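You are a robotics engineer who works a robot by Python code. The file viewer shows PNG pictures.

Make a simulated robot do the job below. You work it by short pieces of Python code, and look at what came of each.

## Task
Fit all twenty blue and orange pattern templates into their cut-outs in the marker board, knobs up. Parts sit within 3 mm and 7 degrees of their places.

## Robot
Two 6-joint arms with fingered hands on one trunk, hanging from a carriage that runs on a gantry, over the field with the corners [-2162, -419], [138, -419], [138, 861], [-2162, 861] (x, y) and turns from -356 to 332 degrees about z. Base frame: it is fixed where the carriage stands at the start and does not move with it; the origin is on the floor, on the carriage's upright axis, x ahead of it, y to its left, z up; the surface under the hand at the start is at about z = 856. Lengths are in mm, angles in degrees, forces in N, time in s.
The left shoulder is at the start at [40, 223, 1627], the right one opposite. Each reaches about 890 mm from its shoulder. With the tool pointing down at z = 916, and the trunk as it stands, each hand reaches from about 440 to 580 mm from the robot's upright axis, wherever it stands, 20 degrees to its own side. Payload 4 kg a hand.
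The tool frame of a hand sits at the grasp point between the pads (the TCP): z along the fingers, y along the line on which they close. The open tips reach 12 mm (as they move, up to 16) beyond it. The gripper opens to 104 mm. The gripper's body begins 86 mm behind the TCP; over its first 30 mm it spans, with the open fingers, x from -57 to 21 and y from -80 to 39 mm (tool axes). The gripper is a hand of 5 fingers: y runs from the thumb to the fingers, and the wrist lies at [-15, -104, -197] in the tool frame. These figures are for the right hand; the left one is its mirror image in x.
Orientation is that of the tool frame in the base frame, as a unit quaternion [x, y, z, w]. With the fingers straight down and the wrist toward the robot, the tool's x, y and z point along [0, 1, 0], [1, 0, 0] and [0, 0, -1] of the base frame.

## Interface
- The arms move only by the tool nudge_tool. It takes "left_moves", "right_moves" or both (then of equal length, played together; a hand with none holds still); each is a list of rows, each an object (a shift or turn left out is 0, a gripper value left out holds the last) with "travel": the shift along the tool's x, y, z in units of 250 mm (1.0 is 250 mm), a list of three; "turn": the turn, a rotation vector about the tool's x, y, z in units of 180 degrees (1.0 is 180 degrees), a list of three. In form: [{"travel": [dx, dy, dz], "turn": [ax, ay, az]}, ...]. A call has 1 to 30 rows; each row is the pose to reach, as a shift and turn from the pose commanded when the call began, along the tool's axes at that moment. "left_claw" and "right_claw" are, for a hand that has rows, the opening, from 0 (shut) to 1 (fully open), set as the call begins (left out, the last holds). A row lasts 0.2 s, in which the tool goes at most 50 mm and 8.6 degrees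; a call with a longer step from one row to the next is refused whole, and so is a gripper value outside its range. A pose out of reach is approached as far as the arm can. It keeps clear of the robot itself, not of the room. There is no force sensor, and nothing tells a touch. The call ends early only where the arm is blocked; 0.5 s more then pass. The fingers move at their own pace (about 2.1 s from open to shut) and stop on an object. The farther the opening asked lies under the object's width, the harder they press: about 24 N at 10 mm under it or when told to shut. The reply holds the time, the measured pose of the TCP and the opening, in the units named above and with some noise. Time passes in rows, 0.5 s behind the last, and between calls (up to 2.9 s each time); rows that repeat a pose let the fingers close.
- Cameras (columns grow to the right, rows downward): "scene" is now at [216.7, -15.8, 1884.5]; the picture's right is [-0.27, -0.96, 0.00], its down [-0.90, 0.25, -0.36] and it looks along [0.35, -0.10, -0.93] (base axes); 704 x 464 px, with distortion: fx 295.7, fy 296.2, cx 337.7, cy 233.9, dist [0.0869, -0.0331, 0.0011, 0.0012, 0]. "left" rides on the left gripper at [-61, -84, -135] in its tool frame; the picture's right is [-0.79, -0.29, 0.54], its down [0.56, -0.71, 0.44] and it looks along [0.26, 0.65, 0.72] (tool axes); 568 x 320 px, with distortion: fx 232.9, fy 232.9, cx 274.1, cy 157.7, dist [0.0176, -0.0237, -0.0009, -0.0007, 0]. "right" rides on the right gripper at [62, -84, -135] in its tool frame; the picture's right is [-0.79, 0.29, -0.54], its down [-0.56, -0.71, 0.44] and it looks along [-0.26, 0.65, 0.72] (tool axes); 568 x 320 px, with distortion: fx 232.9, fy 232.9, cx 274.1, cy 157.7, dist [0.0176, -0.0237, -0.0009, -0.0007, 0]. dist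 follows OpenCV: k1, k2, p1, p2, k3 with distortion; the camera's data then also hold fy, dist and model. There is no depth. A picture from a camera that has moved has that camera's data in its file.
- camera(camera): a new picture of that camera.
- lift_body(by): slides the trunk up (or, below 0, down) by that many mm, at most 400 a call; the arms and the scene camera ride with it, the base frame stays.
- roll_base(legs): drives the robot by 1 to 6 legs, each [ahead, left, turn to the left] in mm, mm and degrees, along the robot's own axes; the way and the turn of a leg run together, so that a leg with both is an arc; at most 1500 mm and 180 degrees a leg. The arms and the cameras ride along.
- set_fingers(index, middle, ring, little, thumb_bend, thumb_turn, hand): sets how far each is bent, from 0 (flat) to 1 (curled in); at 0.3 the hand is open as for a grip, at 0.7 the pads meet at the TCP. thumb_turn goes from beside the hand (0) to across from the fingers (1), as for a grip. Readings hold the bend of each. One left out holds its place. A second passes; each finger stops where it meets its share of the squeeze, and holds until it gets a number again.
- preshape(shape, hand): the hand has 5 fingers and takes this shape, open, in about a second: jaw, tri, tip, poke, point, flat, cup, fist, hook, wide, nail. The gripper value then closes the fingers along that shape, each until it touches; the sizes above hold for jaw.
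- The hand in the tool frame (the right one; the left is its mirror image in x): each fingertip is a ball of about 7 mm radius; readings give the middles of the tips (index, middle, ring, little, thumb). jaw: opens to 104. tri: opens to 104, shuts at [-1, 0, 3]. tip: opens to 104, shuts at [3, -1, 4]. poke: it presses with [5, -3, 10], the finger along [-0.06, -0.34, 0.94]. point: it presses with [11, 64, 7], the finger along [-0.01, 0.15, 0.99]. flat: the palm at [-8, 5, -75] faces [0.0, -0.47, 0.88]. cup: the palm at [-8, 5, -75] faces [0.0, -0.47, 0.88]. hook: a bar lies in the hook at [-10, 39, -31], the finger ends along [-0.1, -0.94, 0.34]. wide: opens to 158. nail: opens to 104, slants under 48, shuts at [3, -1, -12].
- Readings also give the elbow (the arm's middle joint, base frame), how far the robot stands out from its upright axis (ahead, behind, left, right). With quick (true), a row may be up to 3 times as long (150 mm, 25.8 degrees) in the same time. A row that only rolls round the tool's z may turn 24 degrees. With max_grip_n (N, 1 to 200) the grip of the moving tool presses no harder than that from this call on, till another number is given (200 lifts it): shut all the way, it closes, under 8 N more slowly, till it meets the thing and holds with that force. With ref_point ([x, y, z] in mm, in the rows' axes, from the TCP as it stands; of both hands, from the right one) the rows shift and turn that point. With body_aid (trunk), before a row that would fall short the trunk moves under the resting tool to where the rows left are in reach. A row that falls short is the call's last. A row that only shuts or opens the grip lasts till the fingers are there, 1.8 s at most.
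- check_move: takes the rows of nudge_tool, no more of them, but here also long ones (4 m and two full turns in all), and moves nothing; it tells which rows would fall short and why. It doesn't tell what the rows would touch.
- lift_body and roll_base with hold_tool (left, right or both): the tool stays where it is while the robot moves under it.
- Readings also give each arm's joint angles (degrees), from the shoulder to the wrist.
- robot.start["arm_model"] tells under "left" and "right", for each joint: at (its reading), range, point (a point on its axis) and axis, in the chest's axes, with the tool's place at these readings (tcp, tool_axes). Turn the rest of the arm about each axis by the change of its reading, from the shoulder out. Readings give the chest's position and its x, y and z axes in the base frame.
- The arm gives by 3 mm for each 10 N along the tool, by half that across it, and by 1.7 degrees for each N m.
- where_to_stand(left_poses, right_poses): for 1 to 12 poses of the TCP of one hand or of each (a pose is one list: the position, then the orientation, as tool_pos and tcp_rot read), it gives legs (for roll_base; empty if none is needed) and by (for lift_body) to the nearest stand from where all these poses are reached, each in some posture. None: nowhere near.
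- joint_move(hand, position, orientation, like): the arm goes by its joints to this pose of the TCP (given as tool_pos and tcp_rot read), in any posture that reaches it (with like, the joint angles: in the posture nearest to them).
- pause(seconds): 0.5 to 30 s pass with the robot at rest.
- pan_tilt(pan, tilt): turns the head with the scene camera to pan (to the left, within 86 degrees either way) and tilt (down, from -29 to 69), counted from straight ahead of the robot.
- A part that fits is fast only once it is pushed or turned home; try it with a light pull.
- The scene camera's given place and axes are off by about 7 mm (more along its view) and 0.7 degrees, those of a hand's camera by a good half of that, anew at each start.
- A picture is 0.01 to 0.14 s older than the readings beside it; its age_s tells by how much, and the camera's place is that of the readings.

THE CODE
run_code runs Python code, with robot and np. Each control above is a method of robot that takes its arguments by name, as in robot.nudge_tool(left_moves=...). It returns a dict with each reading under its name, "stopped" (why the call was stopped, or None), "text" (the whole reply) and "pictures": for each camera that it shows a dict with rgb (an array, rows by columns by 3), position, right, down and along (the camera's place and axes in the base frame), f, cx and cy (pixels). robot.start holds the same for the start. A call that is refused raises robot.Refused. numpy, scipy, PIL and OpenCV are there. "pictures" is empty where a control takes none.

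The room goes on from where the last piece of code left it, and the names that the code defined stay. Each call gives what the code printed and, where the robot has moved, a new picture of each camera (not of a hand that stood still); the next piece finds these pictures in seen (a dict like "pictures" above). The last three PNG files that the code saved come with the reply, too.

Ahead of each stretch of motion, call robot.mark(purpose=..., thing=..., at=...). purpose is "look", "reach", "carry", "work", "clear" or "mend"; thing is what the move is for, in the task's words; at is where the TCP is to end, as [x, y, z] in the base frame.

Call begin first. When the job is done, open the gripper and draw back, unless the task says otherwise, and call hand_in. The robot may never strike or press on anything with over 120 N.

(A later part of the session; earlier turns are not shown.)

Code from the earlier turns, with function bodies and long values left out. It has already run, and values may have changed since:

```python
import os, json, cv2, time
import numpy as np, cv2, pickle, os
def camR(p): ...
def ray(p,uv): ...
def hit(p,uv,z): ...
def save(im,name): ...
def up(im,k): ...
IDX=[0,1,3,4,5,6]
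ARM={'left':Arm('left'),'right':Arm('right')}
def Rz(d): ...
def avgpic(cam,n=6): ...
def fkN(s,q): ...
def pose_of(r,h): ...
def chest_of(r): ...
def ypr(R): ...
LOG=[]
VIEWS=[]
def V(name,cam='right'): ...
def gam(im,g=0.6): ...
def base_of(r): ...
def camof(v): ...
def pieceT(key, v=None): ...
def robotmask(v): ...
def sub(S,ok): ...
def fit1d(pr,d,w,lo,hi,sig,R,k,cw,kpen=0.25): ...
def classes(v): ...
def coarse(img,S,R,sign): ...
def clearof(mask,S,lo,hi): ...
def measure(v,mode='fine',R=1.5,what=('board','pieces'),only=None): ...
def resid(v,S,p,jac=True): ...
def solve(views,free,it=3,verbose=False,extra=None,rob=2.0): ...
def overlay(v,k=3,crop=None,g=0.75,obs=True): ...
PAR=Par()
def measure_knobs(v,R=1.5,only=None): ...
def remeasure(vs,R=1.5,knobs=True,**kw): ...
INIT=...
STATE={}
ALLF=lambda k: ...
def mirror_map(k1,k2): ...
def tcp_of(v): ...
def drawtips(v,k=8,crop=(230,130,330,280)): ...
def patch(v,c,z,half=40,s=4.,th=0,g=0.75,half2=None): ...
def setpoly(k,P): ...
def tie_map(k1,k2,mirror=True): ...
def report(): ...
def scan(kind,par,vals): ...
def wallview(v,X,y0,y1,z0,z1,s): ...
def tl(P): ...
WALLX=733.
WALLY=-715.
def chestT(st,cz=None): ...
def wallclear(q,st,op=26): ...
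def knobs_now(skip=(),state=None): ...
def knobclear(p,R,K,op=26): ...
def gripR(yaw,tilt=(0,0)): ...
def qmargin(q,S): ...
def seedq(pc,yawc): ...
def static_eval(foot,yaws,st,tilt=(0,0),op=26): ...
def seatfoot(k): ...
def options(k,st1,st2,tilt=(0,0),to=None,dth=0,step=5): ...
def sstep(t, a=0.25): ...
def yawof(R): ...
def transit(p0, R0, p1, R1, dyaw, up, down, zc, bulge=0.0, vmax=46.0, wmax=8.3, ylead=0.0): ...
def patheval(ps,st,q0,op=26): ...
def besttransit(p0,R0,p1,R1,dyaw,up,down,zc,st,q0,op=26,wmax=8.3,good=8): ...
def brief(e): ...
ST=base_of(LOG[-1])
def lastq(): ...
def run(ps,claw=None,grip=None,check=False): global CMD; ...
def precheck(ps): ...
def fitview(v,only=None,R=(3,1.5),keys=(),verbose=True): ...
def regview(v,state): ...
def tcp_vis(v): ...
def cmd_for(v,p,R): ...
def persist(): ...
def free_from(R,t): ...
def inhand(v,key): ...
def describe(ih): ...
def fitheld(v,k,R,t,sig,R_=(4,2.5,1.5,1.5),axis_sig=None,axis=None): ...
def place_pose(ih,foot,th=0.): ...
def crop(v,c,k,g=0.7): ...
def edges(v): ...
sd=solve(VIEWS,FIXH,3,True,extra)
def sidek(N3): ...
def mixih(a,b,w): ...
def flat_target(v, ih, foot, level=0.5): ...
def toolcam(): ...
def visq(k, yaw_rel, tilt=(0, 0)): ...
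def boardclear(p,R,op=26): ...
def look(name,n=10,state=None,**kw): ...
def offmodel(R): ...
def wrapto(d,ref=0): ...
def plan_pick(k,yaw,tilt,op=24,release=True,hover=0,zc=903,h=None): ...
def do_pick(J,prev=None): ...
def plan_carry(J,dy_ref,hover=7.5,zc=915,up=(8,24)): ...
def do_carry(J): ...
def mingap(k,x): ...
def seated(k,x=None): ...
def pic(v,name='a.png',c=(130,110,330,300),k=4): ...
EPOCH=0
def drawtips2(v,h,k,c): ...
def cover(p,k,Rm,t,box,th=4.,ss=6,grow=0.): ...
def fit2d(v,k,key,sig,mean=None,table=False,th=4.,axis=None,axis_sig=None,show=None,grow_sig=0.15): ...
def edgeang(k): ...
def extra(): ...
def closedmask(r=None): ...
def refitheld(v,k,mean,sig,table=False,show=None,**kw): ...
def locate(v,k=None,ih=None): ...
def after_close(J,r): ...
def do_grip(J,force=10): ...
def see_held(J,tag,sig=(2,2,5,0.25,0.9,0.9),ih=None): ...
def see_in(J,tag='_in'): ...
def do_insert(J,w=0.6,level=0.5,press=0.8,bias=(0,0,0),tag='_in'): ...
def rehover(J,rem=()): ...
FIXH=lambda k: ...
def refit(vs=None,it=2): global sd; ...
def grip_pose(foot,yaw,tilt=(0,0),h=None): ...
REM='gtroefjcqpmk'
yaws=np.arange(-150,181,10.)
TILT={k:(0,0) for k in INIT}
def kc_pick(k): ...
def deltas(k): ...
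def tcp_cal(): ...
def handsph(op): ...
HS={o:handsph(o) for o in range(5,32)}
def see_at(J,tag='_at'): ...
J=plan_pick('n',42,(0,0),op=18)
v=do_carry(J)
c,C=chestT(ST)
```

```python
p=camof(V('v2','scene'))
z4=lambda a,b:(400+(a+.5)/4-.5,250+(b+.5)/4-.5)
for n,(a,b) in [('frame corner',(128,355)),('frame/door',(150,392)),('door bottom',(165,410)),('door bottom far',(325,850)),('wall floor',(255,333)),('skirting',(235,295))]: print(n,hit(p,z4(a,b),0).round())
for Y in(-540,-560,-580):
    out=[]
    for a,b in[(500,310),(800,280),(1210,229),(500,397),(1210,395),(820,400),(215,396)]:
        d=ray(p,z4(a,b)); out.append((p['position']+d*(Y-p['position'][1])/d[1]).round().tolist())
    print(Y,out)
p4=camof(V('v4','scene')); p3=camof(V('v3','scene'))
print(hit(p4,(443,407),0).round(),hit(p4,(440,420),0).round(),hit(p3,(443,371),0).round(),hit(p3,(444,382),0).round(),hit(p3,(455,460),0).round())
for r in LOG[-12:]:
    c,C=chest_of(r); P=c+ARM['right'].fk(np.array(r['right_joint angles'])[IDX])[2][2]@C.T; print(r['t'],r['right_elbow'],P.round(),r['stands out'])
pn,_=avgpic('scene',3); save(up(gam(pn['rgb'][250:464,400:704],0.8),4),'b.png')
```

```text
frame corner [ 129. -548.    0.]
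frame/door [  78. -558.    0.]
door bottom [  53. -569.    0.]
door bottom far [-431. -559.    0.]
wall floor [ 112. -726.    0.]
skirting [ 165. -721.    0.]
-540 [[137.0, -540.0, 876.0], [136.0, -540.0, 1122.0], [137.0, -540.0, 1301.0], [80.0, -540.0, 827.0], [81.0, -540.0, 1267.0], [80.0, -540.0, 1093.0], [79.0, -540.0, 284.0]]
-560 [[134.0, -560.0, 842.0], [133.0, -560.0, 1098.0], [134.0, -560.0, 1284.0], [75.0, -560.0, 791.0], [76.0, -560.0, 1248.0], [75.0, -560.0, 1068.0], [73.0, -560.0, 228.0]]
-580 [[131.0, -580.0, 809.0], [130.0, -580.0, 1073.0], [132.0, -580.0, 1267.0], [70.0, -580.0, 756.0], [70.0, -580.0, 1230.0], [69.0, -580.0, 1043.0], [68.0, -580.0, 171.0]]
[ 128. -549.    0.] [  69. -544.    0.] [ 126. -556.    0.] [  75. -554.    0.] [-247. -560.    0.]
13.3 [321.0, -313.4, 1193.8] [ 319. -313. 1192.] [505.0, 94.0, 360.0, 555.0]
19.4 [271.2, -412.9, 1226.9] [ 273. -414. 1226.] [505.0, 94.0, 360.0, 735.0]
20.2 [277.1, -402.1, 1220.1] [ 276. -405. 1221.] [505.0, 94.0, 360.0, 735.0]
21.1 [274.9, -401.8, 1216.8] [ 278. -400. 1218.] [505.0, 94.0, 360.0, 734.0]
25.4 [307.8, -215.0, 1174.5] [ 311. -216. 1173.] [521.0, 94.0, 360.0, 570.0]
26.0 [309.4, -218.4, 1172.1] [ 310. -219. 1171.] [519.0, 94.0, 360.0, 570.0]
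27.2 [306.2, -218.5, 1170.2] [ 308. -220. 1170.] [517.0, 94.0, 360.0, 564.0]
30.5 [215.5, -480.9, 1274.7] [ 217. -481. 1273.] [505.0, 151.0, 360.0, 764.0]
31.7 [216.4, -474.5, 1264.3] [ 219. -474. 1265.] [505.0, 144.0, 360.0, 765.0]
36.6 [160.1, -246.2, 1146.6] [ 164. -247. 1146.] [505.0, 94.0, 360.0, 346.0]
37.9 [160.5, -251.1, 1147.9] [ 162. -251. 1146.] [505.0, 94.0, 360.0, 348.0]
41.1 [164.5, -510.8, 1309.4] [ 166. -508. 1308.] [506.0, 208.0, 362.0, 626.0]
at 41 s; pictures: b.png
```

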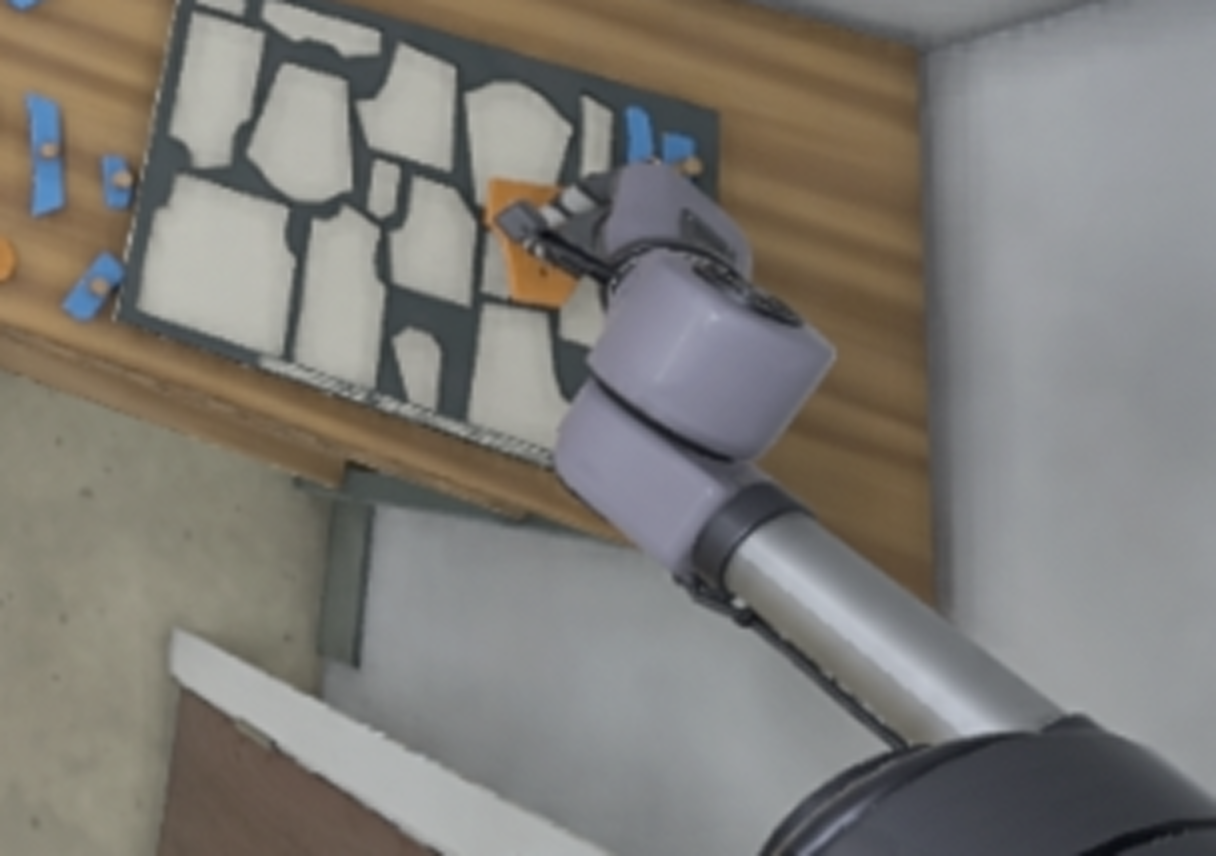

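```python
lib14 = r'''
def wallclear(q,st,op=26):
    c,C=chestT(st); p,R,pts,axs=fkN(ARM['right'],np.atleast_2d(q)); w=pts[:,4]; a=axs[:,4]
    f=pts[:,3]+axs[:,3]*((w-pts[:,3])*axs[:,3]).sum(1,keepdims=True); a=a*np.sign(((f-w)*a).sum(1,keepdims=True))
    H=HS[op]; arm=[w-a*10,w+a*35,w+a*75,pts[:,2],pts[:,3],(pts[:,2]+pts[:,3])/2,pts[:,1],pts[:,1]*.66+pts[:,2]*.34,pts[:,1]*.34+pts[:,2]*.66,(pts[:,3]+f)/2]
    X=np.concatenate([p[:,None]+np.einsum('nij,kj->nki',R,H[:,:3]),np.stack(arm,1)],1)@C.T+c
    rad=np.r_[H[:,3],52,50,52,100,75,90,90,85,85,55]
    door=np.hypot(np.maximum(X[...,0]-137,0),np.maximum(X[...,1]+545,0))
    return np.minimum(np.minimum(WALLX-X[...,0],X[...,1]-WALLY),door).__sub__(rad).min(1)
'''
open('lib14.py','w').write(lib14); exec(lib14)
print('now',wallclear(lastq(),ST,11),'at the cuff seat',wallclear(np.array(V('i_hov')['read']['right_joint angles'])[IDX],ST,11))
f2=seatfoot('n')
for s in[(20,20,33),(20,50,33),(20,100,33),(60,50,33),(60,0,33),(60,100,20),(20,50,15),(60,50,15),(100,0,33),(60,-50,33)]:
    m,w,q=static_eval(f2,np.array([-42.]),s); m2,w2,q2=static_eval(f2+[0,0,40],np.array([-42.]),s); print(s,m.round(),w.round(),m2.round(),w2.round())
t0=time.time()
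STS=[(bx,by,H) for H in(0,15,33,50) for bx in(-70,-25,20,65,110) for by in range(-150,451,50)]
def buildFE(keys):
    ALLK=np.array([seatfoot(j) for j in INIT]); FE={}
    for k in keys:
        f1=pieceT(STATE[k])[1]; f2=seatfoot(k)+[0,0,15]; K=ALLK[[j!=k for j in INIT]]; c1=kc_pick(k)
        M1=np.array([np.minimum(np.minimum(*static_eval(f1,yaws,s,TILT[k])[:2]),c1) for s in STS]); FE[k]=[M1,{}]
        for d in deltas(k):
            c2=np.array([knobclear(*grip_pose(seatfoot(k),y+d,TILT[k]),K,19)*4 for y in yaws])
            FE[k][1][d]=np.array([np.minimum(np.minimum(*static_eval(f2,yaws+d,s,TILT[k])[:2]),c2) for s in STS])
    return FE
TILT['a']=(0,-4)
FE=buildFE(REM+'abdls'); print(time.time()-t0)
VQ={k:np.array([visq(k,y-PAR[STATE[k]][2],TILT[k]) for y in yaws]) for k in FE}
def okvis(k): return np.where((VQ[k][:,0]<=(0.42 if k in 'bgo' else 0.85))&(VQ[k][:,1]>=6),99,-9)
cov={s:{k:round(max(np.minimum(np.minimum(FE[k][0][i],M2[i]),okvis(k)).max() for M2 in FE[k][1].values())) for k in FE} for i,s in enumerate(STS)}
top=sorted(STS,key=lambda s:-sum((m>=12)*(2 if k in REM else 1) for k,m in cov[s].items()))
for s in top[:12]: print(s,{k:m for k,m in cov[s].items() if m>=9})
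for k in FE: b=sorted(STS,key=lambda s:-cov[s][k])[:3]; print(k,[(s,cov[s][k]) for s in b])
```

```text
now [-53.06257966] at the cuff seat [1.59101563]
(20, 20, 33) [16.] [14.] [5.] [1.]
(20, 50, 33) [16.] [42.] [4.] [27.]
(20, 100, 33) [5.] [92.] [5.] [73.]
(60, 50, 33) [10.] [42.] [-99.] [37.]
(60, 0, 33) [11.] [-2.] [-0.] [-2.]
(60, 100, 20) [16.] [82.] [18.] [48.]
(20, 50, 15) [29.] [72.] [34.] [40.]
(60, 50, 15) [28.] [56.] [30.] [22.]
(100, 0, 33) [6.] [6.] [-99.] [20.]
(60, -50, 33) [14.] [-39.] [5.] [-36.]
92.26229238510132
(-70, 100, 50) {'o': 15, 'e': 23, 'f': 12, 'c': 23, 'a': 11, 'b': 25, 'd': 18, 'l': 14, 's': 16}
(65, 150, 15) {'g': 13, 'o': 22, 'e': 13, 'a': 11, 'b': 37, 'd': 31, 'l': 39, 's': 28}
(110, 150, 15) {'g': 14, 'o': 19, 'e': 14, 'a': 11, 'b': 38, 'd': 34, 'l': 39, 's': 25}
(-25, 100, 33) {'o': 24, 'f': 15, 'c': 22, 'a': 11, 'b': 34, 'd': 24, 'l': 36, 's': 25}
(20, 50, 33) {'g': 15, 'f': 16, 'c': 12, 'a': 11, 'b': 36, 'd': 29, 'l': 32, 's': 17}
(20, 200, 33) {'e': 13, 'f': 16, 'c': 21, 'a': 11, 'b': 31, 'd': 26, 'l': 24, 's': 22}
(-25, 100, 50) {'o': 16, 'e': 14, 'f': 18, 'c': 17, 'a': 11, 'b': 33, 'd': 21}
(-70, 0, 50) {'g': 9, 'o': 12, 'e': 12, 'c': 19, 'a': 11, 'b': 34, 'd': 22, 'l': 21}
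(-70, 50, 50) {'o': 19, 'e': 16, 'f': 9, 'c': 21, 'a': 11, 'b': 30, 'd': 20, 'l': 18}
(20, 100, 15) {'g': 14, 'o': 16, 'a': 11, 'b': 29, 'd': 25, 'l': 35, 's': 17}
(65, 100, 15) {'g': 12, 'o': 14, 'a': 10, 'b': 28, 'd': 31, 'l': 33, 's': 15}
(65, 300, 15) {'e': 14, 'c': 14, 'a': 11, 'b': 26, 'd': 25, 'l': 30, 's': 22}
g [((110, 0, 15), 19), ((-25, -150, 33), 18), ((-70, -100, 50), 17)]
t [((65, 100, 0), 15), ((20, 100, 0), 13), ((20, 50, 0), 12)]
r [((20, 250, 15), 16), ((-25, 300, 0), 14), ((20, 300, 0), 13)]
o [((-70, 50, 33), 25), ((-70, 100, 33), 25), ((-25, 100, 33), 24)]
e [((-70, 100, 50), 23), ((-25, 150, 50), 22), ((20, 250, 33), 19)]
f [((65, 200, 33), 20), ((-25, 100, 50), 18), ((110, 250, 33), 17)]
j [((-70, -50, 50), 11), ((-25, 0, 50), 10), ((-25, 50, 50), 10)]
c [((-70, 250, 50), 29), ((-25, 350, 33), 27), ((65, 400, 33), 27)]
q [((-70, 200, 33), 10), ((-70, 300, 33), 10), ((-70, 250, 33), 9)]
p [((-70, 400, 15), 11), ((-25, 400, 15), 8), ((-25, 450, 15), 8)]
m [((20, 250, 15), -9), ((65, 250, 15), -9), ((65, 300, 15), -9)]
k [((65, 100, 15), 7), ((110, 100, 15), 7), ((20, -50, 33), 7)]
a [((-25, 200, 0), 11), ((20, 200, 0), 11), ((20, 250, 0), 11)]
b [((110, 150, 15), 38), ((65, 150, 15), 37), ((-25, 50, 33), 37)]
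d [((110, 250, 15), 37), ((110, 200, 15), 36), ((110, 250, 0), 34)]
l [((20, 200, 15), 39), ((65, 150, 15), 39), ((65, 200, 15), 39)]
s [((20, 200, 15), 37), ((65, 200, 15), 37), ((65, 250, 15), 34)]
at 41 s; pictures: none, as the robot has not moved
```

```python
r=LOG[-1]; pn_,Rn_=pose_of(r,'right'); print(pn_,ypr(Rn_))
for s in[(65,150,15),(110,150,15),(85,130,15),(65,120,15)]:
    print(s,[np.round(static_eval(f2+[0,0,dz],np.array([-42.]),s)[:2]).ravel().tolist() for dz in(0,40)],{k:round(max(np.minimum(np.minimum(np.minimum(*static_eval(pieceT(STATE[k])[1],yaws,s,TILT[k])[:2]),np.minimum(*static_eval(seatfoot(k)+[0,0,15],yaws+d,s,TILT[k])[:2])),okvis(k)).max() for d in deltas(k))) for k in 'goeabdls'})
def simhold(sts,p,R,q):
    out=[]
    for a,b in zip(sts[:-1],sts[1:]):
        for t in np.linspace(0,1,7)[1:]:
            s=np.array(a)+(np.array(b)-a)*t; c,C=chestT(s); q,n=ARM['right'].ik(C.T@(p-c),C.T@R,q); out.append(np.r_[s,(c+C@ARM['right'].fk(q)[2][2]),wallclear(q,s,11),n,q])
    return np.array(out).round(0)
print(simhold([ST,(40,30,33),(85,140,15)],pn_,Rn_,lastq()))
```

```text
[ 483.9 -433.4  914.4] [-30.76558206   0.18567074   0.36928104]
(65, 150, 15) [[14.0, 133.0], [16.0, 101.0]] {'g': 18, 'o': 22, 'e': 13, 'a': 20, 'b': 37, 'd': 31, 'l': 39, 's': 28}
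(110, 150, 15) [[10.0, 121.0], [11.0, 90.0]] {'g': 15, 'o': 19, 'e': 14, 'a': 17, 'b': 38, 'd': 34, 'l': 39, 's': 25}
(85, 130, 15) [[15.0, 109.0], [17.0, 78.0]] {'g': 15, 'o': 15, 'e': 10, 'a': 14, 'b': 35, 'd': 33, 'l': 37, 's': 22}
(65, 120, 15) [[18.0, 106.0], [20.0, 75.0]] {'g': 13, 'o': 18, 'e': 7, 'a': 13, 'b': 33, 'd': 33, 'l': 36, 's': 20}
[[  23.  -36.   33.  172. -500. 1317.  -43.    0.  -52.   46.   97.  -14.  -44.  112.]
 [  27.  -23.   33.  179. -493. 1328.  -33.    0.  -54.   48.   95.  -15.  -42.  115.]
 [  30.  -10.   33.  186. -485. 1338.  -22.    0.  -55.   49.   94.  -16.  -39.  119.]
 [  33.    4.   33.  193. -476. 1347.  -11.    0.  -57.   51.   92.  -17.  -37.  122.]
 [  37.   17.   33.  200. -466. 1355.    1.    0.  -59.   52.   91.  -19.  -35.  126.]
 [  40.   30.   33.  206. -456. 1362.   13.    0.  -61.   53.   89.  -21.  -33.  130.]
 [  48.   48.   30.  195. -443. 1356.   17.    0.  -58.   53.   87.  -20.  -31.  126.]
 [  55.   67.   27.  183. -429. 1349.   24.    0.  -56.   54.   86.  -18.  -29.  121.]
 [  62.   85.   24.  170. -413. 1340.   36.    0.  -52.   53.   85.  -16.  -27.  114.]
 [  70.  103.   21.  159. -396. 1330.   51.    0.  -49.   53.   83.  -12.  -25.  106.]
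 [  78.  122.   18.  148. -376. 1319.   69.    0.  -45.   52.   82.   -6.  -24.   97.]
 [  85.  140.   15.  140. -355. 1306.   90.    0.  -40.   51.   81.    0.  -24.   86.]]
at 41 s; pictures: none, as the robot has not moved
```

```python
def legs_to(sts):
    out=[]; b=np.array(ST,float)
    for s in sts:
        th=np.radians(s[2]-b[2]); d=Rz(-b[2])[:2,:2]@(np.array(s[:2],float)-b[:2])
        if abs(th)>1e-4: d=np.linalg.solve(np.array([[np.sin(th),-(1-np.cos(th))],[1-np.cos(th),np.sin(th)]])/th,d)
        out.append([float(d[0]),float(d[1]),float(np.degrees(th))]); b=np.array(s,float)
    return out
robot.mark(purpose='mend',thing='elbow off the door frame, holding the orange FRONT template',at=[484,-433,914])
r=robot.roll_base(legs=legs_to([(40,30,33),(65,140,15)]),hold_tool='right'); LOG.append(r); print(r['text'])
ST=base_of(r); CZ=r['chest position'][2]; EPOCH+=1
CMD=pose_of(r,'right')
v=look('n_mid',state=J['st']); v['mask']=closedmask(r); print(locate(v,'n',J['ih0'])); t,R=tcp_vis(v)
key=refitheld(v,'n',free_from(R@J['ih0'][1],t+R@J['ih0'][0]),[2,2,5,0.25,0.9,0.9],False,'b.png'); print(describe(J['ih0']),(t-CMD[0]).round(2),ypr(R),ypr(CMD[1]))
save(overlay(v,3,(0,0,400,320)),'a.png')
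```

```text
t: 46.4
left_tool_pos: [404.3, 536.4, 993.0]
left_tcp_rot: [0.61, 0.792, -0.001, 0.0]
left_opening: 103.8
left_shape: jaw
left_bend: [0.3, 0.3, 0.3, 0.3, 0.3, 0.98]
left_fingertips: [[-11.7, 57.9, 2.6], [10.0, 58.9, 4.1], [31.1, 59.2, 0.0], [55.0, 55.1, -18.0], [0.3, -59.7, 2.2]]
left_joint angles: [-9.3, 6.2, 0.0, 112.6, 4.7, -66.2, 2.6]
left_elbow: [11.3, 393.4, 1146.7]
right_tool_pos: [481.4, -435.8, 916.5]
right_tcp_rot: [0.869, 0.495, 0.0, -0.001]
right_opening: 3.6
right_shape: tri
right_bend: [0.7, 0.7, 1.0, 1.0, 0.67, 1.0]
right_fingertips: [[6.1, 8.5, 4.3], [-10.0, 6.3, 4.7], [-27.0, -3.8, -66.3], [-43.5, -7.2, -71.2], [-0.6, -11.0, 2.8]]
right_joint angles: [-36.2, 50.7, 0.0, 79.7, 4.8, -25.4, 78.9]
right_elbow: [129.6, -352.1, 1293.1]
trunk travel left (down, up): [-663.0, 137.0]
robot x, y, heading: [63.9, 140.0, 14.6]
stands out: [505.0, 145.0, 360.0, 723.0]
chest position: [66.1, 138.4, 1489.8]
chest axes: [[0.9668, 0.2556, -0.0001], [-0.2556, 0.9668, -0.0001], [0.0001, 0.0001, 1.0]]
head pan, tilt: [-15.6, 68.8]
n_mid t 46.4 tcp [ 480.61 -436.38  916.43] yaw -30.70 err [-0.79 -0.58 -0.07] [-0.09 -0.07 -0.04] read-cam [0.8 0.6 0.1] open 3.6 cz 1489.8
(390, 0.2)
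fit2d n [ 478.03 -435.47    9.62  899.69    1.82   -0.64] grow -0.04 sd [0.09 0.13 0.1  0.17 0.28 0.21] px 2004 rms 2.1 
   foot [-0.29 -1.96 16.17] axis@tips [-0.68 -1.9 ] tilt(x,y) [-1.83  0.29] spin 49.75
foot [-1.17 -1.71 16.1 ] axis@tips [-1.32 -1.94] tilt(x,y) [-0.68 -1.09] spin 48.06 [-1.53 -0.44 -0.64] [-30.64125635   0.0818058    0.0625763 ] [-30.66652031   0.0995615    0.05671231]
at 46 s; pictures: scene, right, left, b.png, a.png
```

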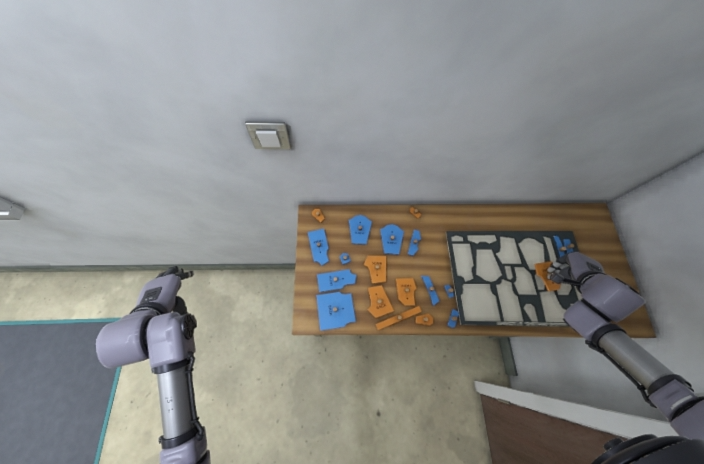

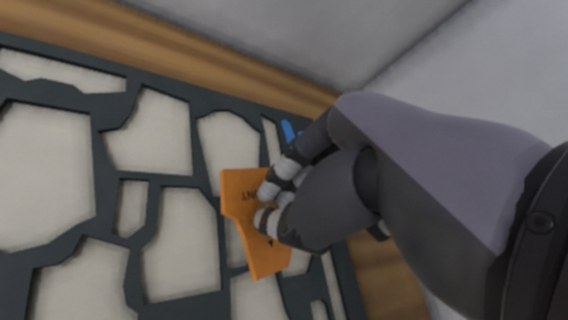

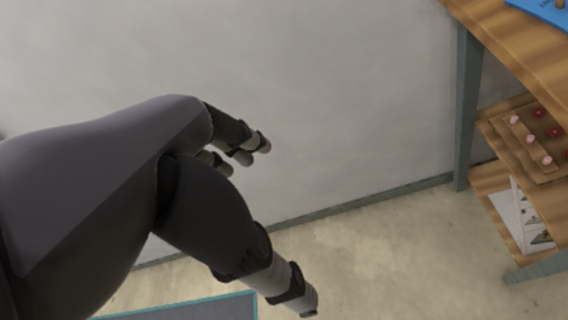

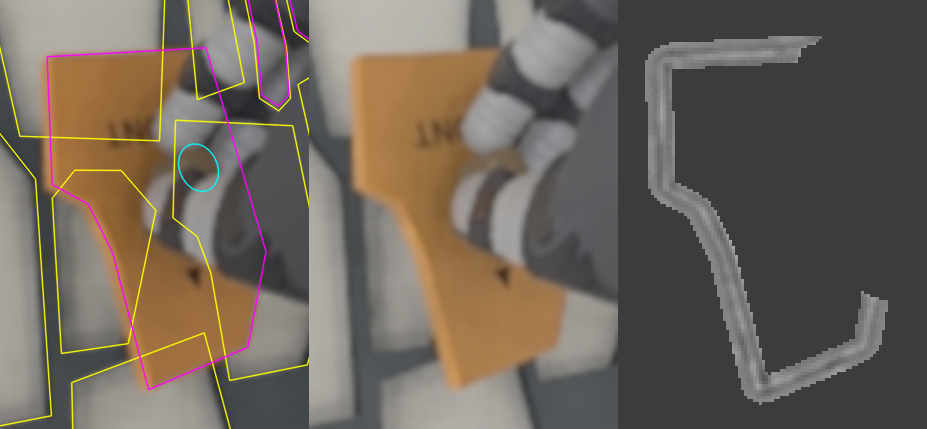

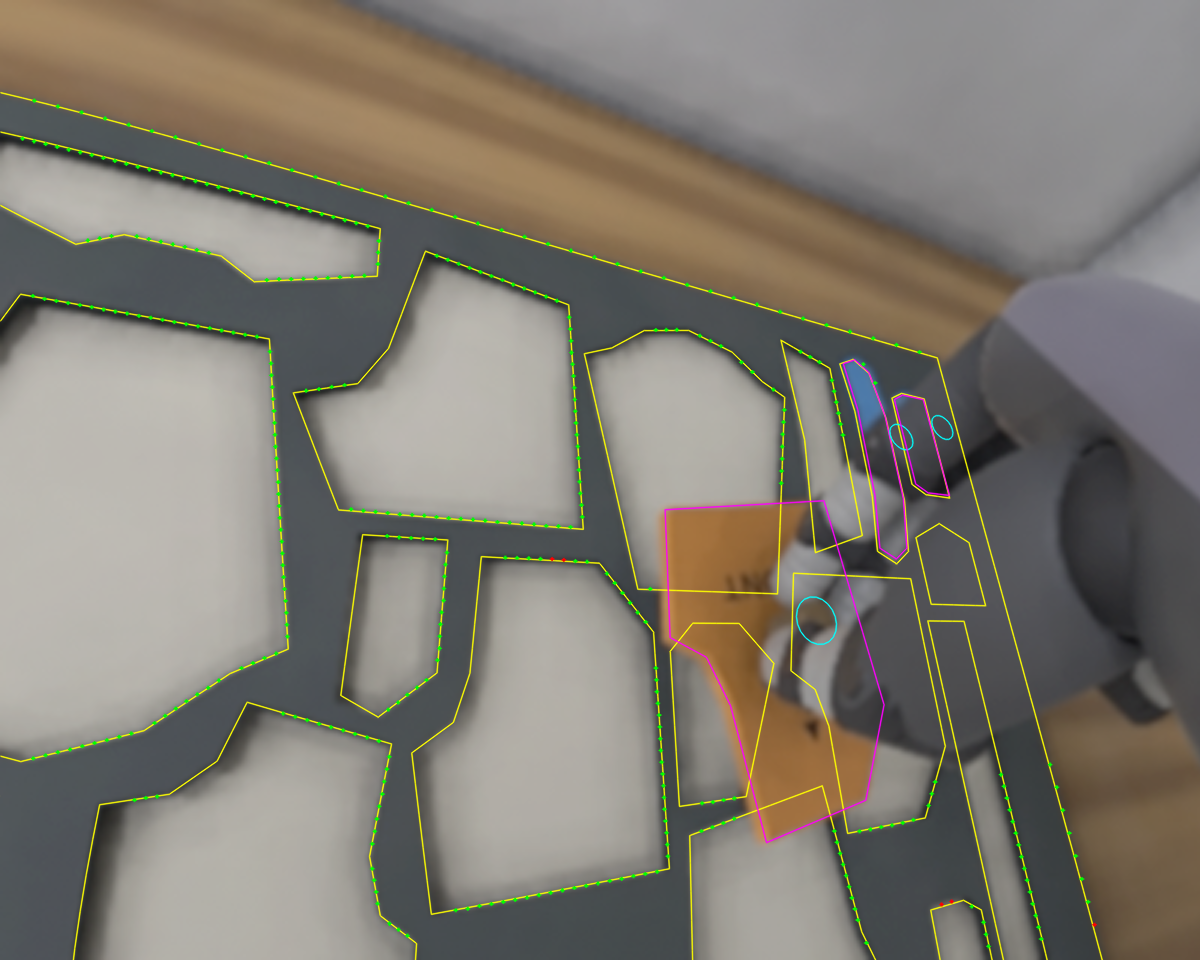

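```python
J['vg']=v; J['ih0']=inhand(v,key)
plan_carry(J,-10,up=(),zc=905)
v=do_carry(J); save(overlay(v,3,(0,0,400,320)),'a.png')
```

```text
n dyaw -9.6 to yaw -40 {'score': 14.8, 'm': 14.8, 'w': 96.0, 'dq': 6.1, 'n': 4, 'b': (0, 0)} knobs at seat 47.8
tips [[6.1, 8.5, 4.3], [-9.8, 5.9, 3.8], [-0.4, -11.3, 1.6]]
n_hov t 47.5 tcp [ 476.56 -494.67  883.16] yaw -40.18 err [-0.22 -0.04 -0.26] [0.09 0.02 0.11] read-cam [-0.6 -0.3 -0.8] open 4.9 cz 1489.8
n 9003 mad px 0.115
located (407, 0.2)
fit2d n [ 473.95 -494.24   -1.44  866.04    4.58    0.24] grow 0.45 sd [0.07 0.14 0.11 0.21 0.24 0.19] px 2015 rms 2.1 
   foot [-0.34 -1.51 15.99] axis@tips [-1.01 -0.88] tilt(x,y) [-3.2  3. ] spin 51.32
   was foot [-0.29 -1.96 16.17] axis@tips [-0.68 -1.9 ] tilt(x,y) [-1.83  0.29] spin 49.75
   off seat: xy [ 0.4  -0.03] spin -1.44 height 7.04 tilt [4.6 0.2] | vis-cmd [-1.46 -0.38 -1.41]
at 48 s; pictures: scene, right, b.png, a.png
```

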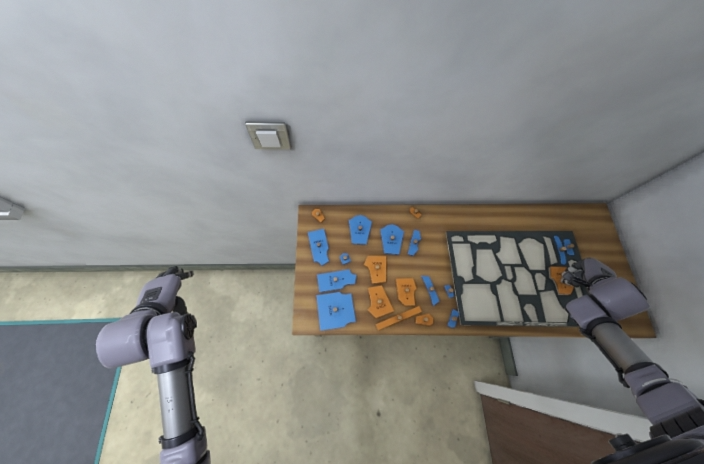

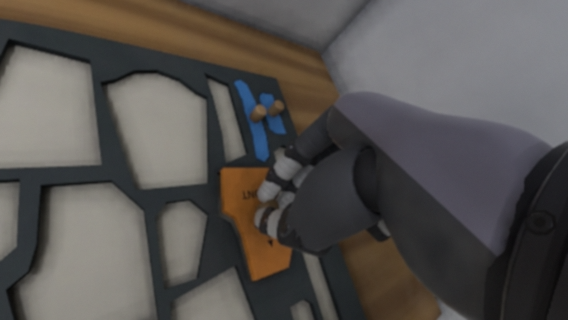

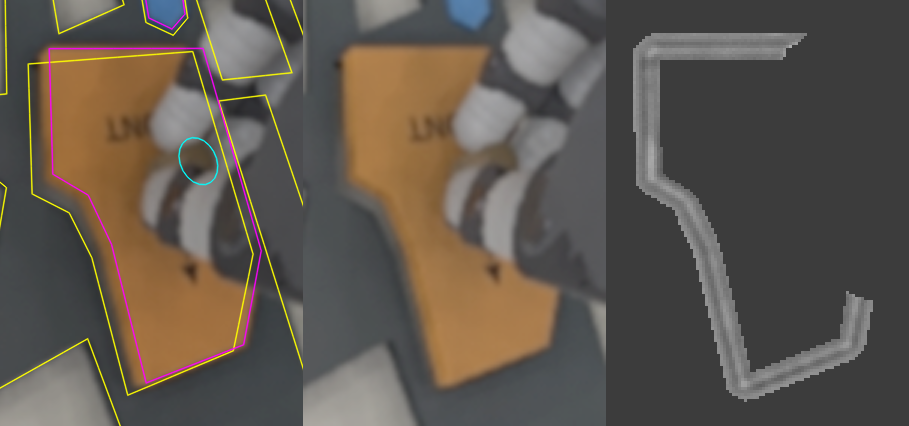

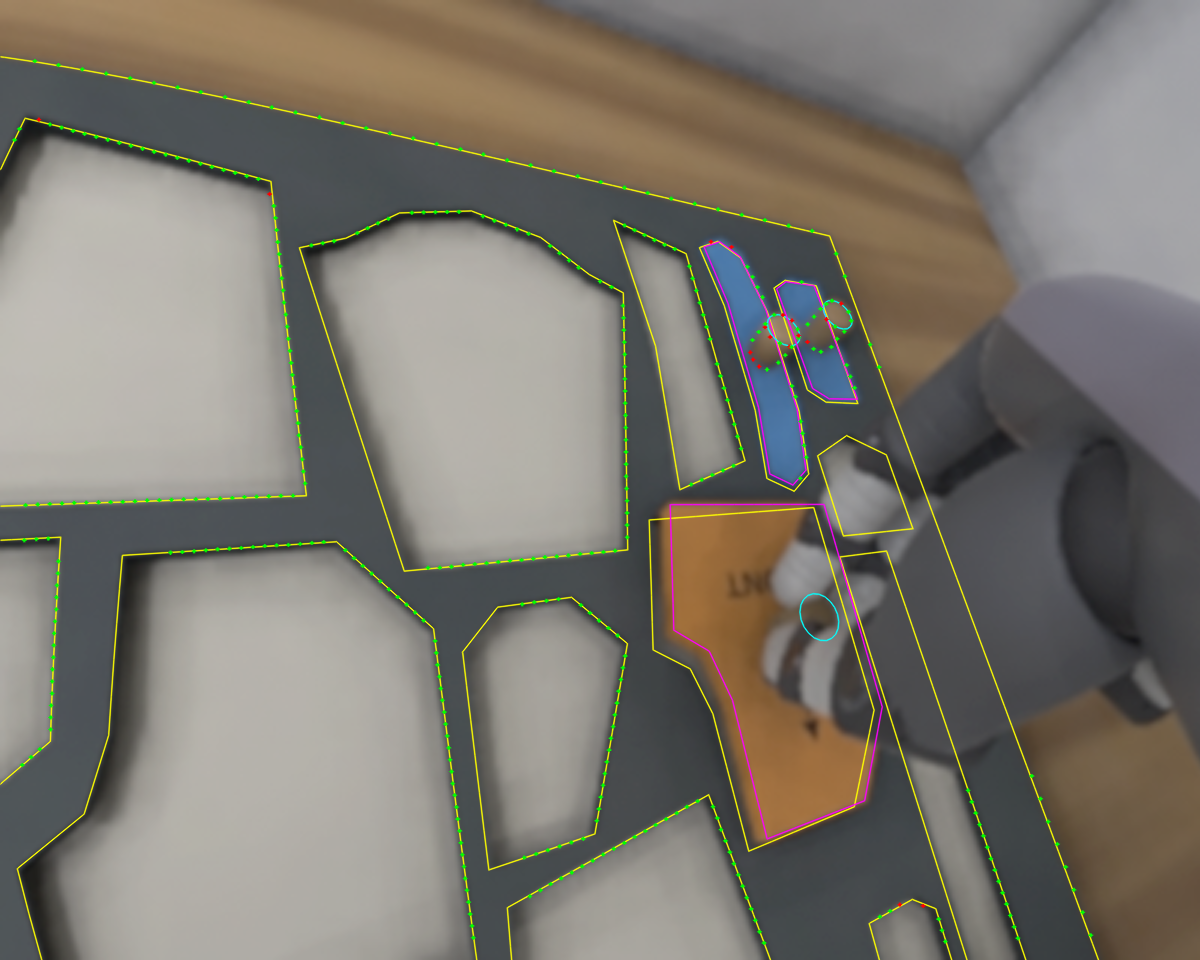

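```python
v=do_insert(J,w=1.0,level=0.9,press=1.0); save(overlay(v,3,(100,80,400,320)),'a.png')
```

```text
correction [-0.47  1.21 -7.02] [-4.11 -0.28  1.44]
tips [[5.7, 8.0, 3.0], [-9.8, 5.9, 3.8], [-0.4, -11.3, 1.6]]
n_in t 48.6 tcp [ 475.89 -494.29  876.8 ] yaw -38.81 err [-0.42 -0.87  1.4 ] [-0.01 -0.28 -0.03] read-cam [ 1.2 -0.6 -0.1] open 5.2 cz 1489.9
fit2d n [ 473.91 -494.64   -0.08  860.19    0.48   -0.05] grow 0.49 sd [0.04 0.16 0.12 0.2  0.25 0.18] px 1987 rms 2.3 
   foot [-0.76 -1.49 15.63] axis@tips [-1.4  -0.84] tilt(x,y) [-3.16  3.16] spin 51.25
(413, 0.21) hand over target [ 0.55 -0.1   0.82] | template: xy [ 0.36 -0.42] spin -0.08 over board top 1.94 tilt [ 0.5 -0.1] gap 0.60
at 49 s; pictures: scene, right, b.png, a.png
```

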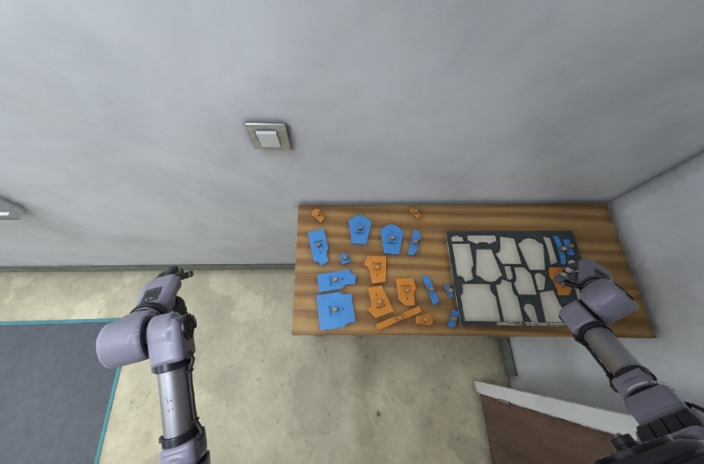

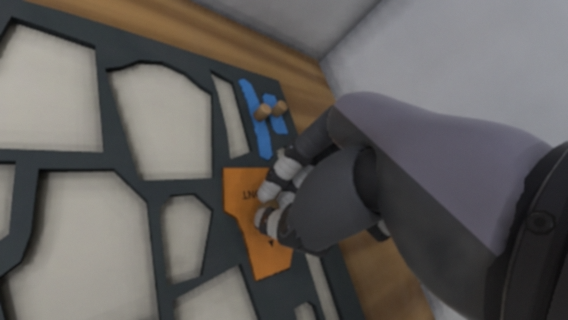

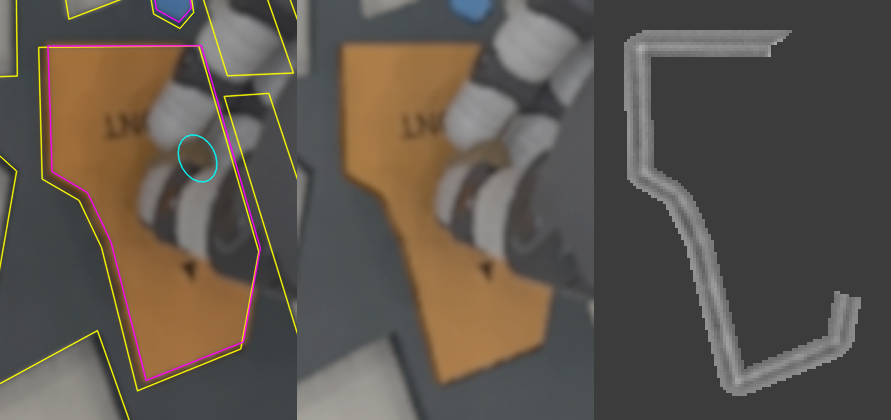

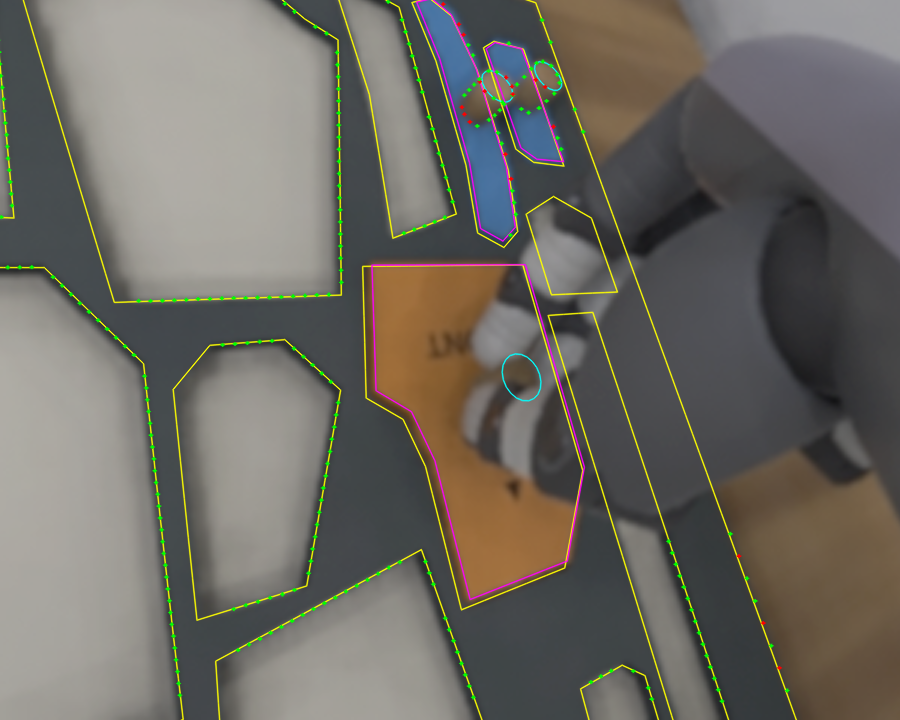

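```python
def viewstats(names):
    for n in names:
        w=V(n); p=camof(w); d=PAR['view',n,'right']; out={}
        for S in w['obs']:
            r_=resid(w,S,p,False); out.setdefault(S['kind'],[]).append(r_)
        print(n,np.degrees(camR(w)@d[:3]).round(2),(tcp_vis(w)[0]-tcp_of(w)[0]).round(2),{k:(len(np.concatenate(x)),round(float(np.mean(np.concatenate(x))),2),round(float(1.48*np.median(np.abs(np.concatenate(x)))),2)) for k,x in out.items()})
refit(None,2)
viewstats([w['name'] for w in VIEWS if w['cam']=='right'])
w=V('n_hov'); p=camof(w)
for S in w['obs']:
    if S['kind']=='pocket':
        r_=resid(w,S,p,False); print(S['k'],[(int(e),round(float(r_[S['E']==e].mean()),2),round(float(S['w'][S['E']==e].mean()),1)) for e in np.unique(S['E'])])
print(PAR['zt'],PAR['zb'],PAR['clear'],PAR['intr','right'],[PAR['bias','right',k] for k in('pocket','piece','knob')],PAR['kr'],PAR['kh'])
```

```text
n 9416 mad px 0.116
start [-0.03  0.02  0.01] [-0.03 -0.08  0.01] {'pocket': (204, 0.07, 0.18), 'piece': (119, 0.09, 0.16)}
v1 [ 0.04 -0.    0.06] [-0.42 -0.31 -0.26] {'pocket': (445, 0.05, 0.15), 'piece': (21, 0.01, 0.1)}
v2 [ 0.03 -0.09 -0.07] [-0.53  0.28  0.03] {'pocket': (512, 0.0, 0.1)}
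v3 [-0.06 -0.03 -0.05] [-1.05  0.03 -0.25] {'pocket': (424, 0.03, 0.1), 'piece': (38, -0.02, 0.13), 'knob': (33, 0.17, 0.39)}
v4 [-0.04 -0.01 -0.02] [ 0.23  0.23 -0.27] {'pocket': (99, 0.07, 0.11), 'piece': (209, -0.02, 0.07), 'knob': (64, 0.07, 0.35)}
h_pre [0.01 0.02 0.03] [-0.49 -0.64 -0.3 ] {'pocket': (72, 0.01, 0.1), 'piece': (336, 0.0, 0.08), 'knob': (128, -0.03, 0.42)}
h_at [ 0.03  0.04 -0.03] [-0.79  0.06 -0.93] {'pocket': (73, -0.0, 0.08), 'piece': (312, -0.02, 0.08), 'knob': (115, 0.05, 0.36)}
h_grip [ 0.03  0.04 -0.02] [-0.82  0.02 -0.94] {'pocket': (73, -0.01, 0.08), 'piece': (295, -0.04, 0.07), 'knob': (100, 0.05, 0.29)}
h_hov [ 0.   -0.06  0.03] [-0.09 -0.88 -0.73] {'pocket': (158, 0.03, 0.15)}
h_hov2 [-0.04 -0.03 -0.02] [-1.08 -1.91 -0.31] {'pocket': (147, -0.0, 0.17)}
h_in [-0.05 -0.04  0.04] [-0.08 -1.39 -0.08] {'pocket': (145, -0.0, 0.14)}
i_at [0.01 0.01 0.07] [-0.11  0.41  0.33] {'pocket': (40, -0.01, 0.11), 'piece': (16, 0.02, 0.06), 'knob': (7, 0.16, 0.42)}
i_at2 [ 0.03 -0.02  0.09] [ 0.14  0.08 -0.4 ] {'pocket': (43, -0.03, 0.12), 'piece': (19, 0.03, 0.05), 'knob': (7, 0.12, 0.12)}
i_grip [-0.01 -0.01  0.04] [ 0.1   0.26 -0.13] {'pocket': (45, -0.02, 0.14), 'piece': (16, -0.0, 0.03), 'knob': (2, -0.02, 0.09)}
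i_hov [-0.07  0.04 -0.02] [-1.01  0.11 -0.3 ] {'pocket': (176, 0.03, 0.09), 'piece': (22, -0.06, 0.08), 'knob': (25, -0.02, 0.33)}
i_in [-0.08  0.02 -0.09] [-0.53  0.24  0.46] {'pocket': (181, 0.01, 0.11), 'piece': (24, -0.1, 0.13), 'knob': (21, 0.02, 0.29)}
n_at [-0.04  0.04 -0.14] [-0.66 -0.21 -0.44] {'pocket': (1, 0.09, 0.13), 'piece': (438, 0.02, 0.07), 'knob': (98, 0.09, 0.37)}
n_grip [0.04 0.02 0.  ] [ 0.75  1.49 -0.5 ] {'pocket': (2, 0.19, 0.28), 'piece': (411, 0.04, 0.07), 'knob': (92, 0.02, 0.39)}
n_mid [0.09 0.04 0.03] [-0.72  0.13 -0.74] {'pocket': (388, -0.02, 0.15), 'piece': (2, -0.31, 0.45)}
n_hov [ 0.   -0.04  0.06] [-1.27 -0.4  -1.28] {'pocket': (354, -0.01, 0.12), 'piece': (17, -0.21, 0.35), 'knob': (36, -0.08, 0.43)}
n_in [0.04 0.03 0.06] [-0.52  0.35 -1.14] {'pocket': (358, -0.06, 0.13), 'piece': (18, -0.4, 0.59), 'knob': (37, -0.07, 0.41)}
e [(3, -0.01, -2.4), (4, 0.13, 0.3), (5, -0.05, 3.3), (6, 0.06, 2.6)]
f [(0, 0.08, 1.3), (1, -0.13, 2.5), (2, -0.2, 2.5), (3, -0.15, 2.7), (4, 0.01, 2.8), (5, -0.01, 2.5), (6, 0.01, 2.9), (8, -0.01, -1.5)]
g [(1, 0.01, -0.8), (2, -0.04, 2.0), (3, -0.02, 1.8), (4, -0.08, 2.5)]
k [(1, -0.03, -1.9), (2, -0.08, -1.6), (3, -0.07, 2.4)]
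l [(4, 0.02, 1.0), (5, 0.01, 1.6), (6, 0.15, 2.0)]
m [(0, -0.02, 1.4), (1, 0.03, 1.9), (2, 0.07, 1.3), (5, 0.04, 0.2)]
o [(1, -0.01, 2.6)]
s [(4, 0.04, 2.1), (5, -0.0, -0.6)]
t [(2, -0.05, 2.6), (3, -0.61, 0.7), (4, 0.12, -1.3)]
BOARD [(1, -0.16, -2.3), (2, -0.14, -2.8)]
[849.26846375] [857.91762437] [1.10007096] [ 0.00107313 -0.41627858 -0.25038969] [array([0.10284857]), array([0.40791198]), array([-0.27406124])] [5.87801472] [14.52703559]
at 49 s; pictures: none, as the robot has not moved
```

```python
def refit(vs=None,it=2):
    global sd
    if vs: remeasure(vs,1.5)
    for w in VIEWS: w['obs']=[S for S in w['obs'] if S.get('key',('',))[0]!='free']
    for i in range(it):
        PAR.v['zs'][:]=PAR['zb']+1.0; sd=solve(VIEWS,FIXH,1,False,extra)
    PAR.v['zs'][:]=PAR['zb']+1.0
def do_grip(J,force=10,sink=0.6):
    pc,Rc=cmd_for(J['v'],J['pg'],J['Rg']); dz=pc[2]-sink-CMD[0][2]; pc[2]=CMD[0][2]+(min(dz,0) if dz<1.2 else dz-1.0); d=np.linalg.norm(pc-CMD[0])
    r=run([(pc,CMD[1])]*4 if d>0.7 else [CMD],claw=0.0,grip=force); return after_close(J,r)
seated('n',J['x'][:3]); KGRIP=10.3
def listopt(k,st=None,tilt=(0,0),**kw):
    st=ST if st is None else st
    o=sorted(options(k,st,st,tilt,step=10,**kw),key=lambda x:(x[2],x[1])); print(k,[(int(x[1]),int(x[2]),int(x[0]))+visq(k,x[1]-PAR[STATE[k]][2],tilt) for x in o if x[0]>5])
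for k in 'bdlsgoe': listopt(k)
listopt('o',dth=180); listopt('a',tilt=(0,-4))
```

```text
b [(-40, -71, 13, 0.16, 34), (-30, -71, 15, 0.19, 29), (-20, -71, 19, 0.36, 27), (-10, -71, 22, 0.34, 28), (0, -71, 27, 0.35, 27), (10, -71, 32, 0.36, 27), (20, -71, 37, 0.4, 26), (30, -71, 37, 0.44, 26), (40, -71, 34, 0.48, 26), (50, -71, 30, 0.5, 26), (60, -71, 27, 0.54, 24), (70, -71, 23, 0.58, 23), (80, -71, 21, 0.61, 22), (90, -71, 20, 0.24, 23), (100, -71, 20, 0.17, 31), (110, -71, 15, 0.16, 30)]
d [(10, -174, 9, 0.15, 57), (20, -174, 13, 0.15, 56), (30, -174, 14, 0.15, 56), (40, -174, 16, 0.17, 53), (50, -174, 19, 0.16, 54), (60, -174, 22, 0.13, 59), (70, -174, 27, 0.13, 57), (80, -174, 31, 0.13, 58), (90, -174, 31, 0.13, 56), (100, -174, 23, 0.12, 58), (110, -174, 13, 0.12, 58)]
l [(20, -182, 12, 0.17, 42), (30, -182, 18, 0.22, 39), (40, -182, 19, 0.26, 37), (50, -182, 22, 0.29, 36), (60, -182, 25, 0.25, 37), (70, -182, 29, 0.22, 37), (80, -182, 34, 0.17, 41), (90, -182, 38, 0.15, 44), (100, -182, 31, 0.15, 44), (110, -182, 24, 0.16, 43), (120, -182, 18, 0.15, 44), (130, -182, 12, 0.15, 44)]
s [(40, -178, 7, 0.18, 49), (50, -178, 12, 0.19, 46), (60, -178, 17, 0.21, 43), (70, -178, 21, 0.14, 48), (80, -178, 23, 0.13, 51), (90, -178, 24, 0.13, 53), (100, -178, 24, 0.13, 55), (110, -178, 23, 0.13, 54), (120, -178, 18, 0.13, 54), (130, -178, 14, 0.13, 53), (140, -178, 9, 0.13, 54)]
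g [(-20, -15, 10, 0.15, 34), (-10, -15, 7, 0.18, 30)]
o []
e [(60, -19, 8, 0.21, 46)]
o [(40, -111, 12, 0.12, 55), (50, -111, 19, 0.12, 62), (60, -111, 13, 0.11, 65), (70, -111, 5, 0.11, 68)]
a [(-20, 74, 5, 0.89, 3), (-10, 74, 13, 1.33, 1), (0, 74, 9, 1.99, 0)]
at 49 s; pictures: none, as the robot has not moved
```

```python
J=plan_pick('b',-33,(0,0),op=18)
v=do_pick(J,'n'); save(overlay(v,3,(0,0,400,320)),'a.png')
```

```text
b blue yoke dyaw 6 {'score': 14.8, 'm': 14.8, 'w': 88.2, 'dq': 5.9, 'n': 17, 'b': (0, 0)} knobs 48.6 board 68.0 vis (0.18, 32)
b_at t 53.4 tcp [596.39 -80.72 868.55] yaw -33.02 err [ 0.35 -1.11 -0.18] [-0.19 -0.14 -0.02] read-cam [ 1.  -0.8 -0.8] open 19.5 cz 1489.8
(217, 0.2) template moved by [-0.13 -0.18  0.02] hand off by (tool) [ 1.89  2.57 -0.05] vis-cmd [ 1.61 -0.38 -0.9 ]
at 53 s; pictures: scene, right, a.png
```

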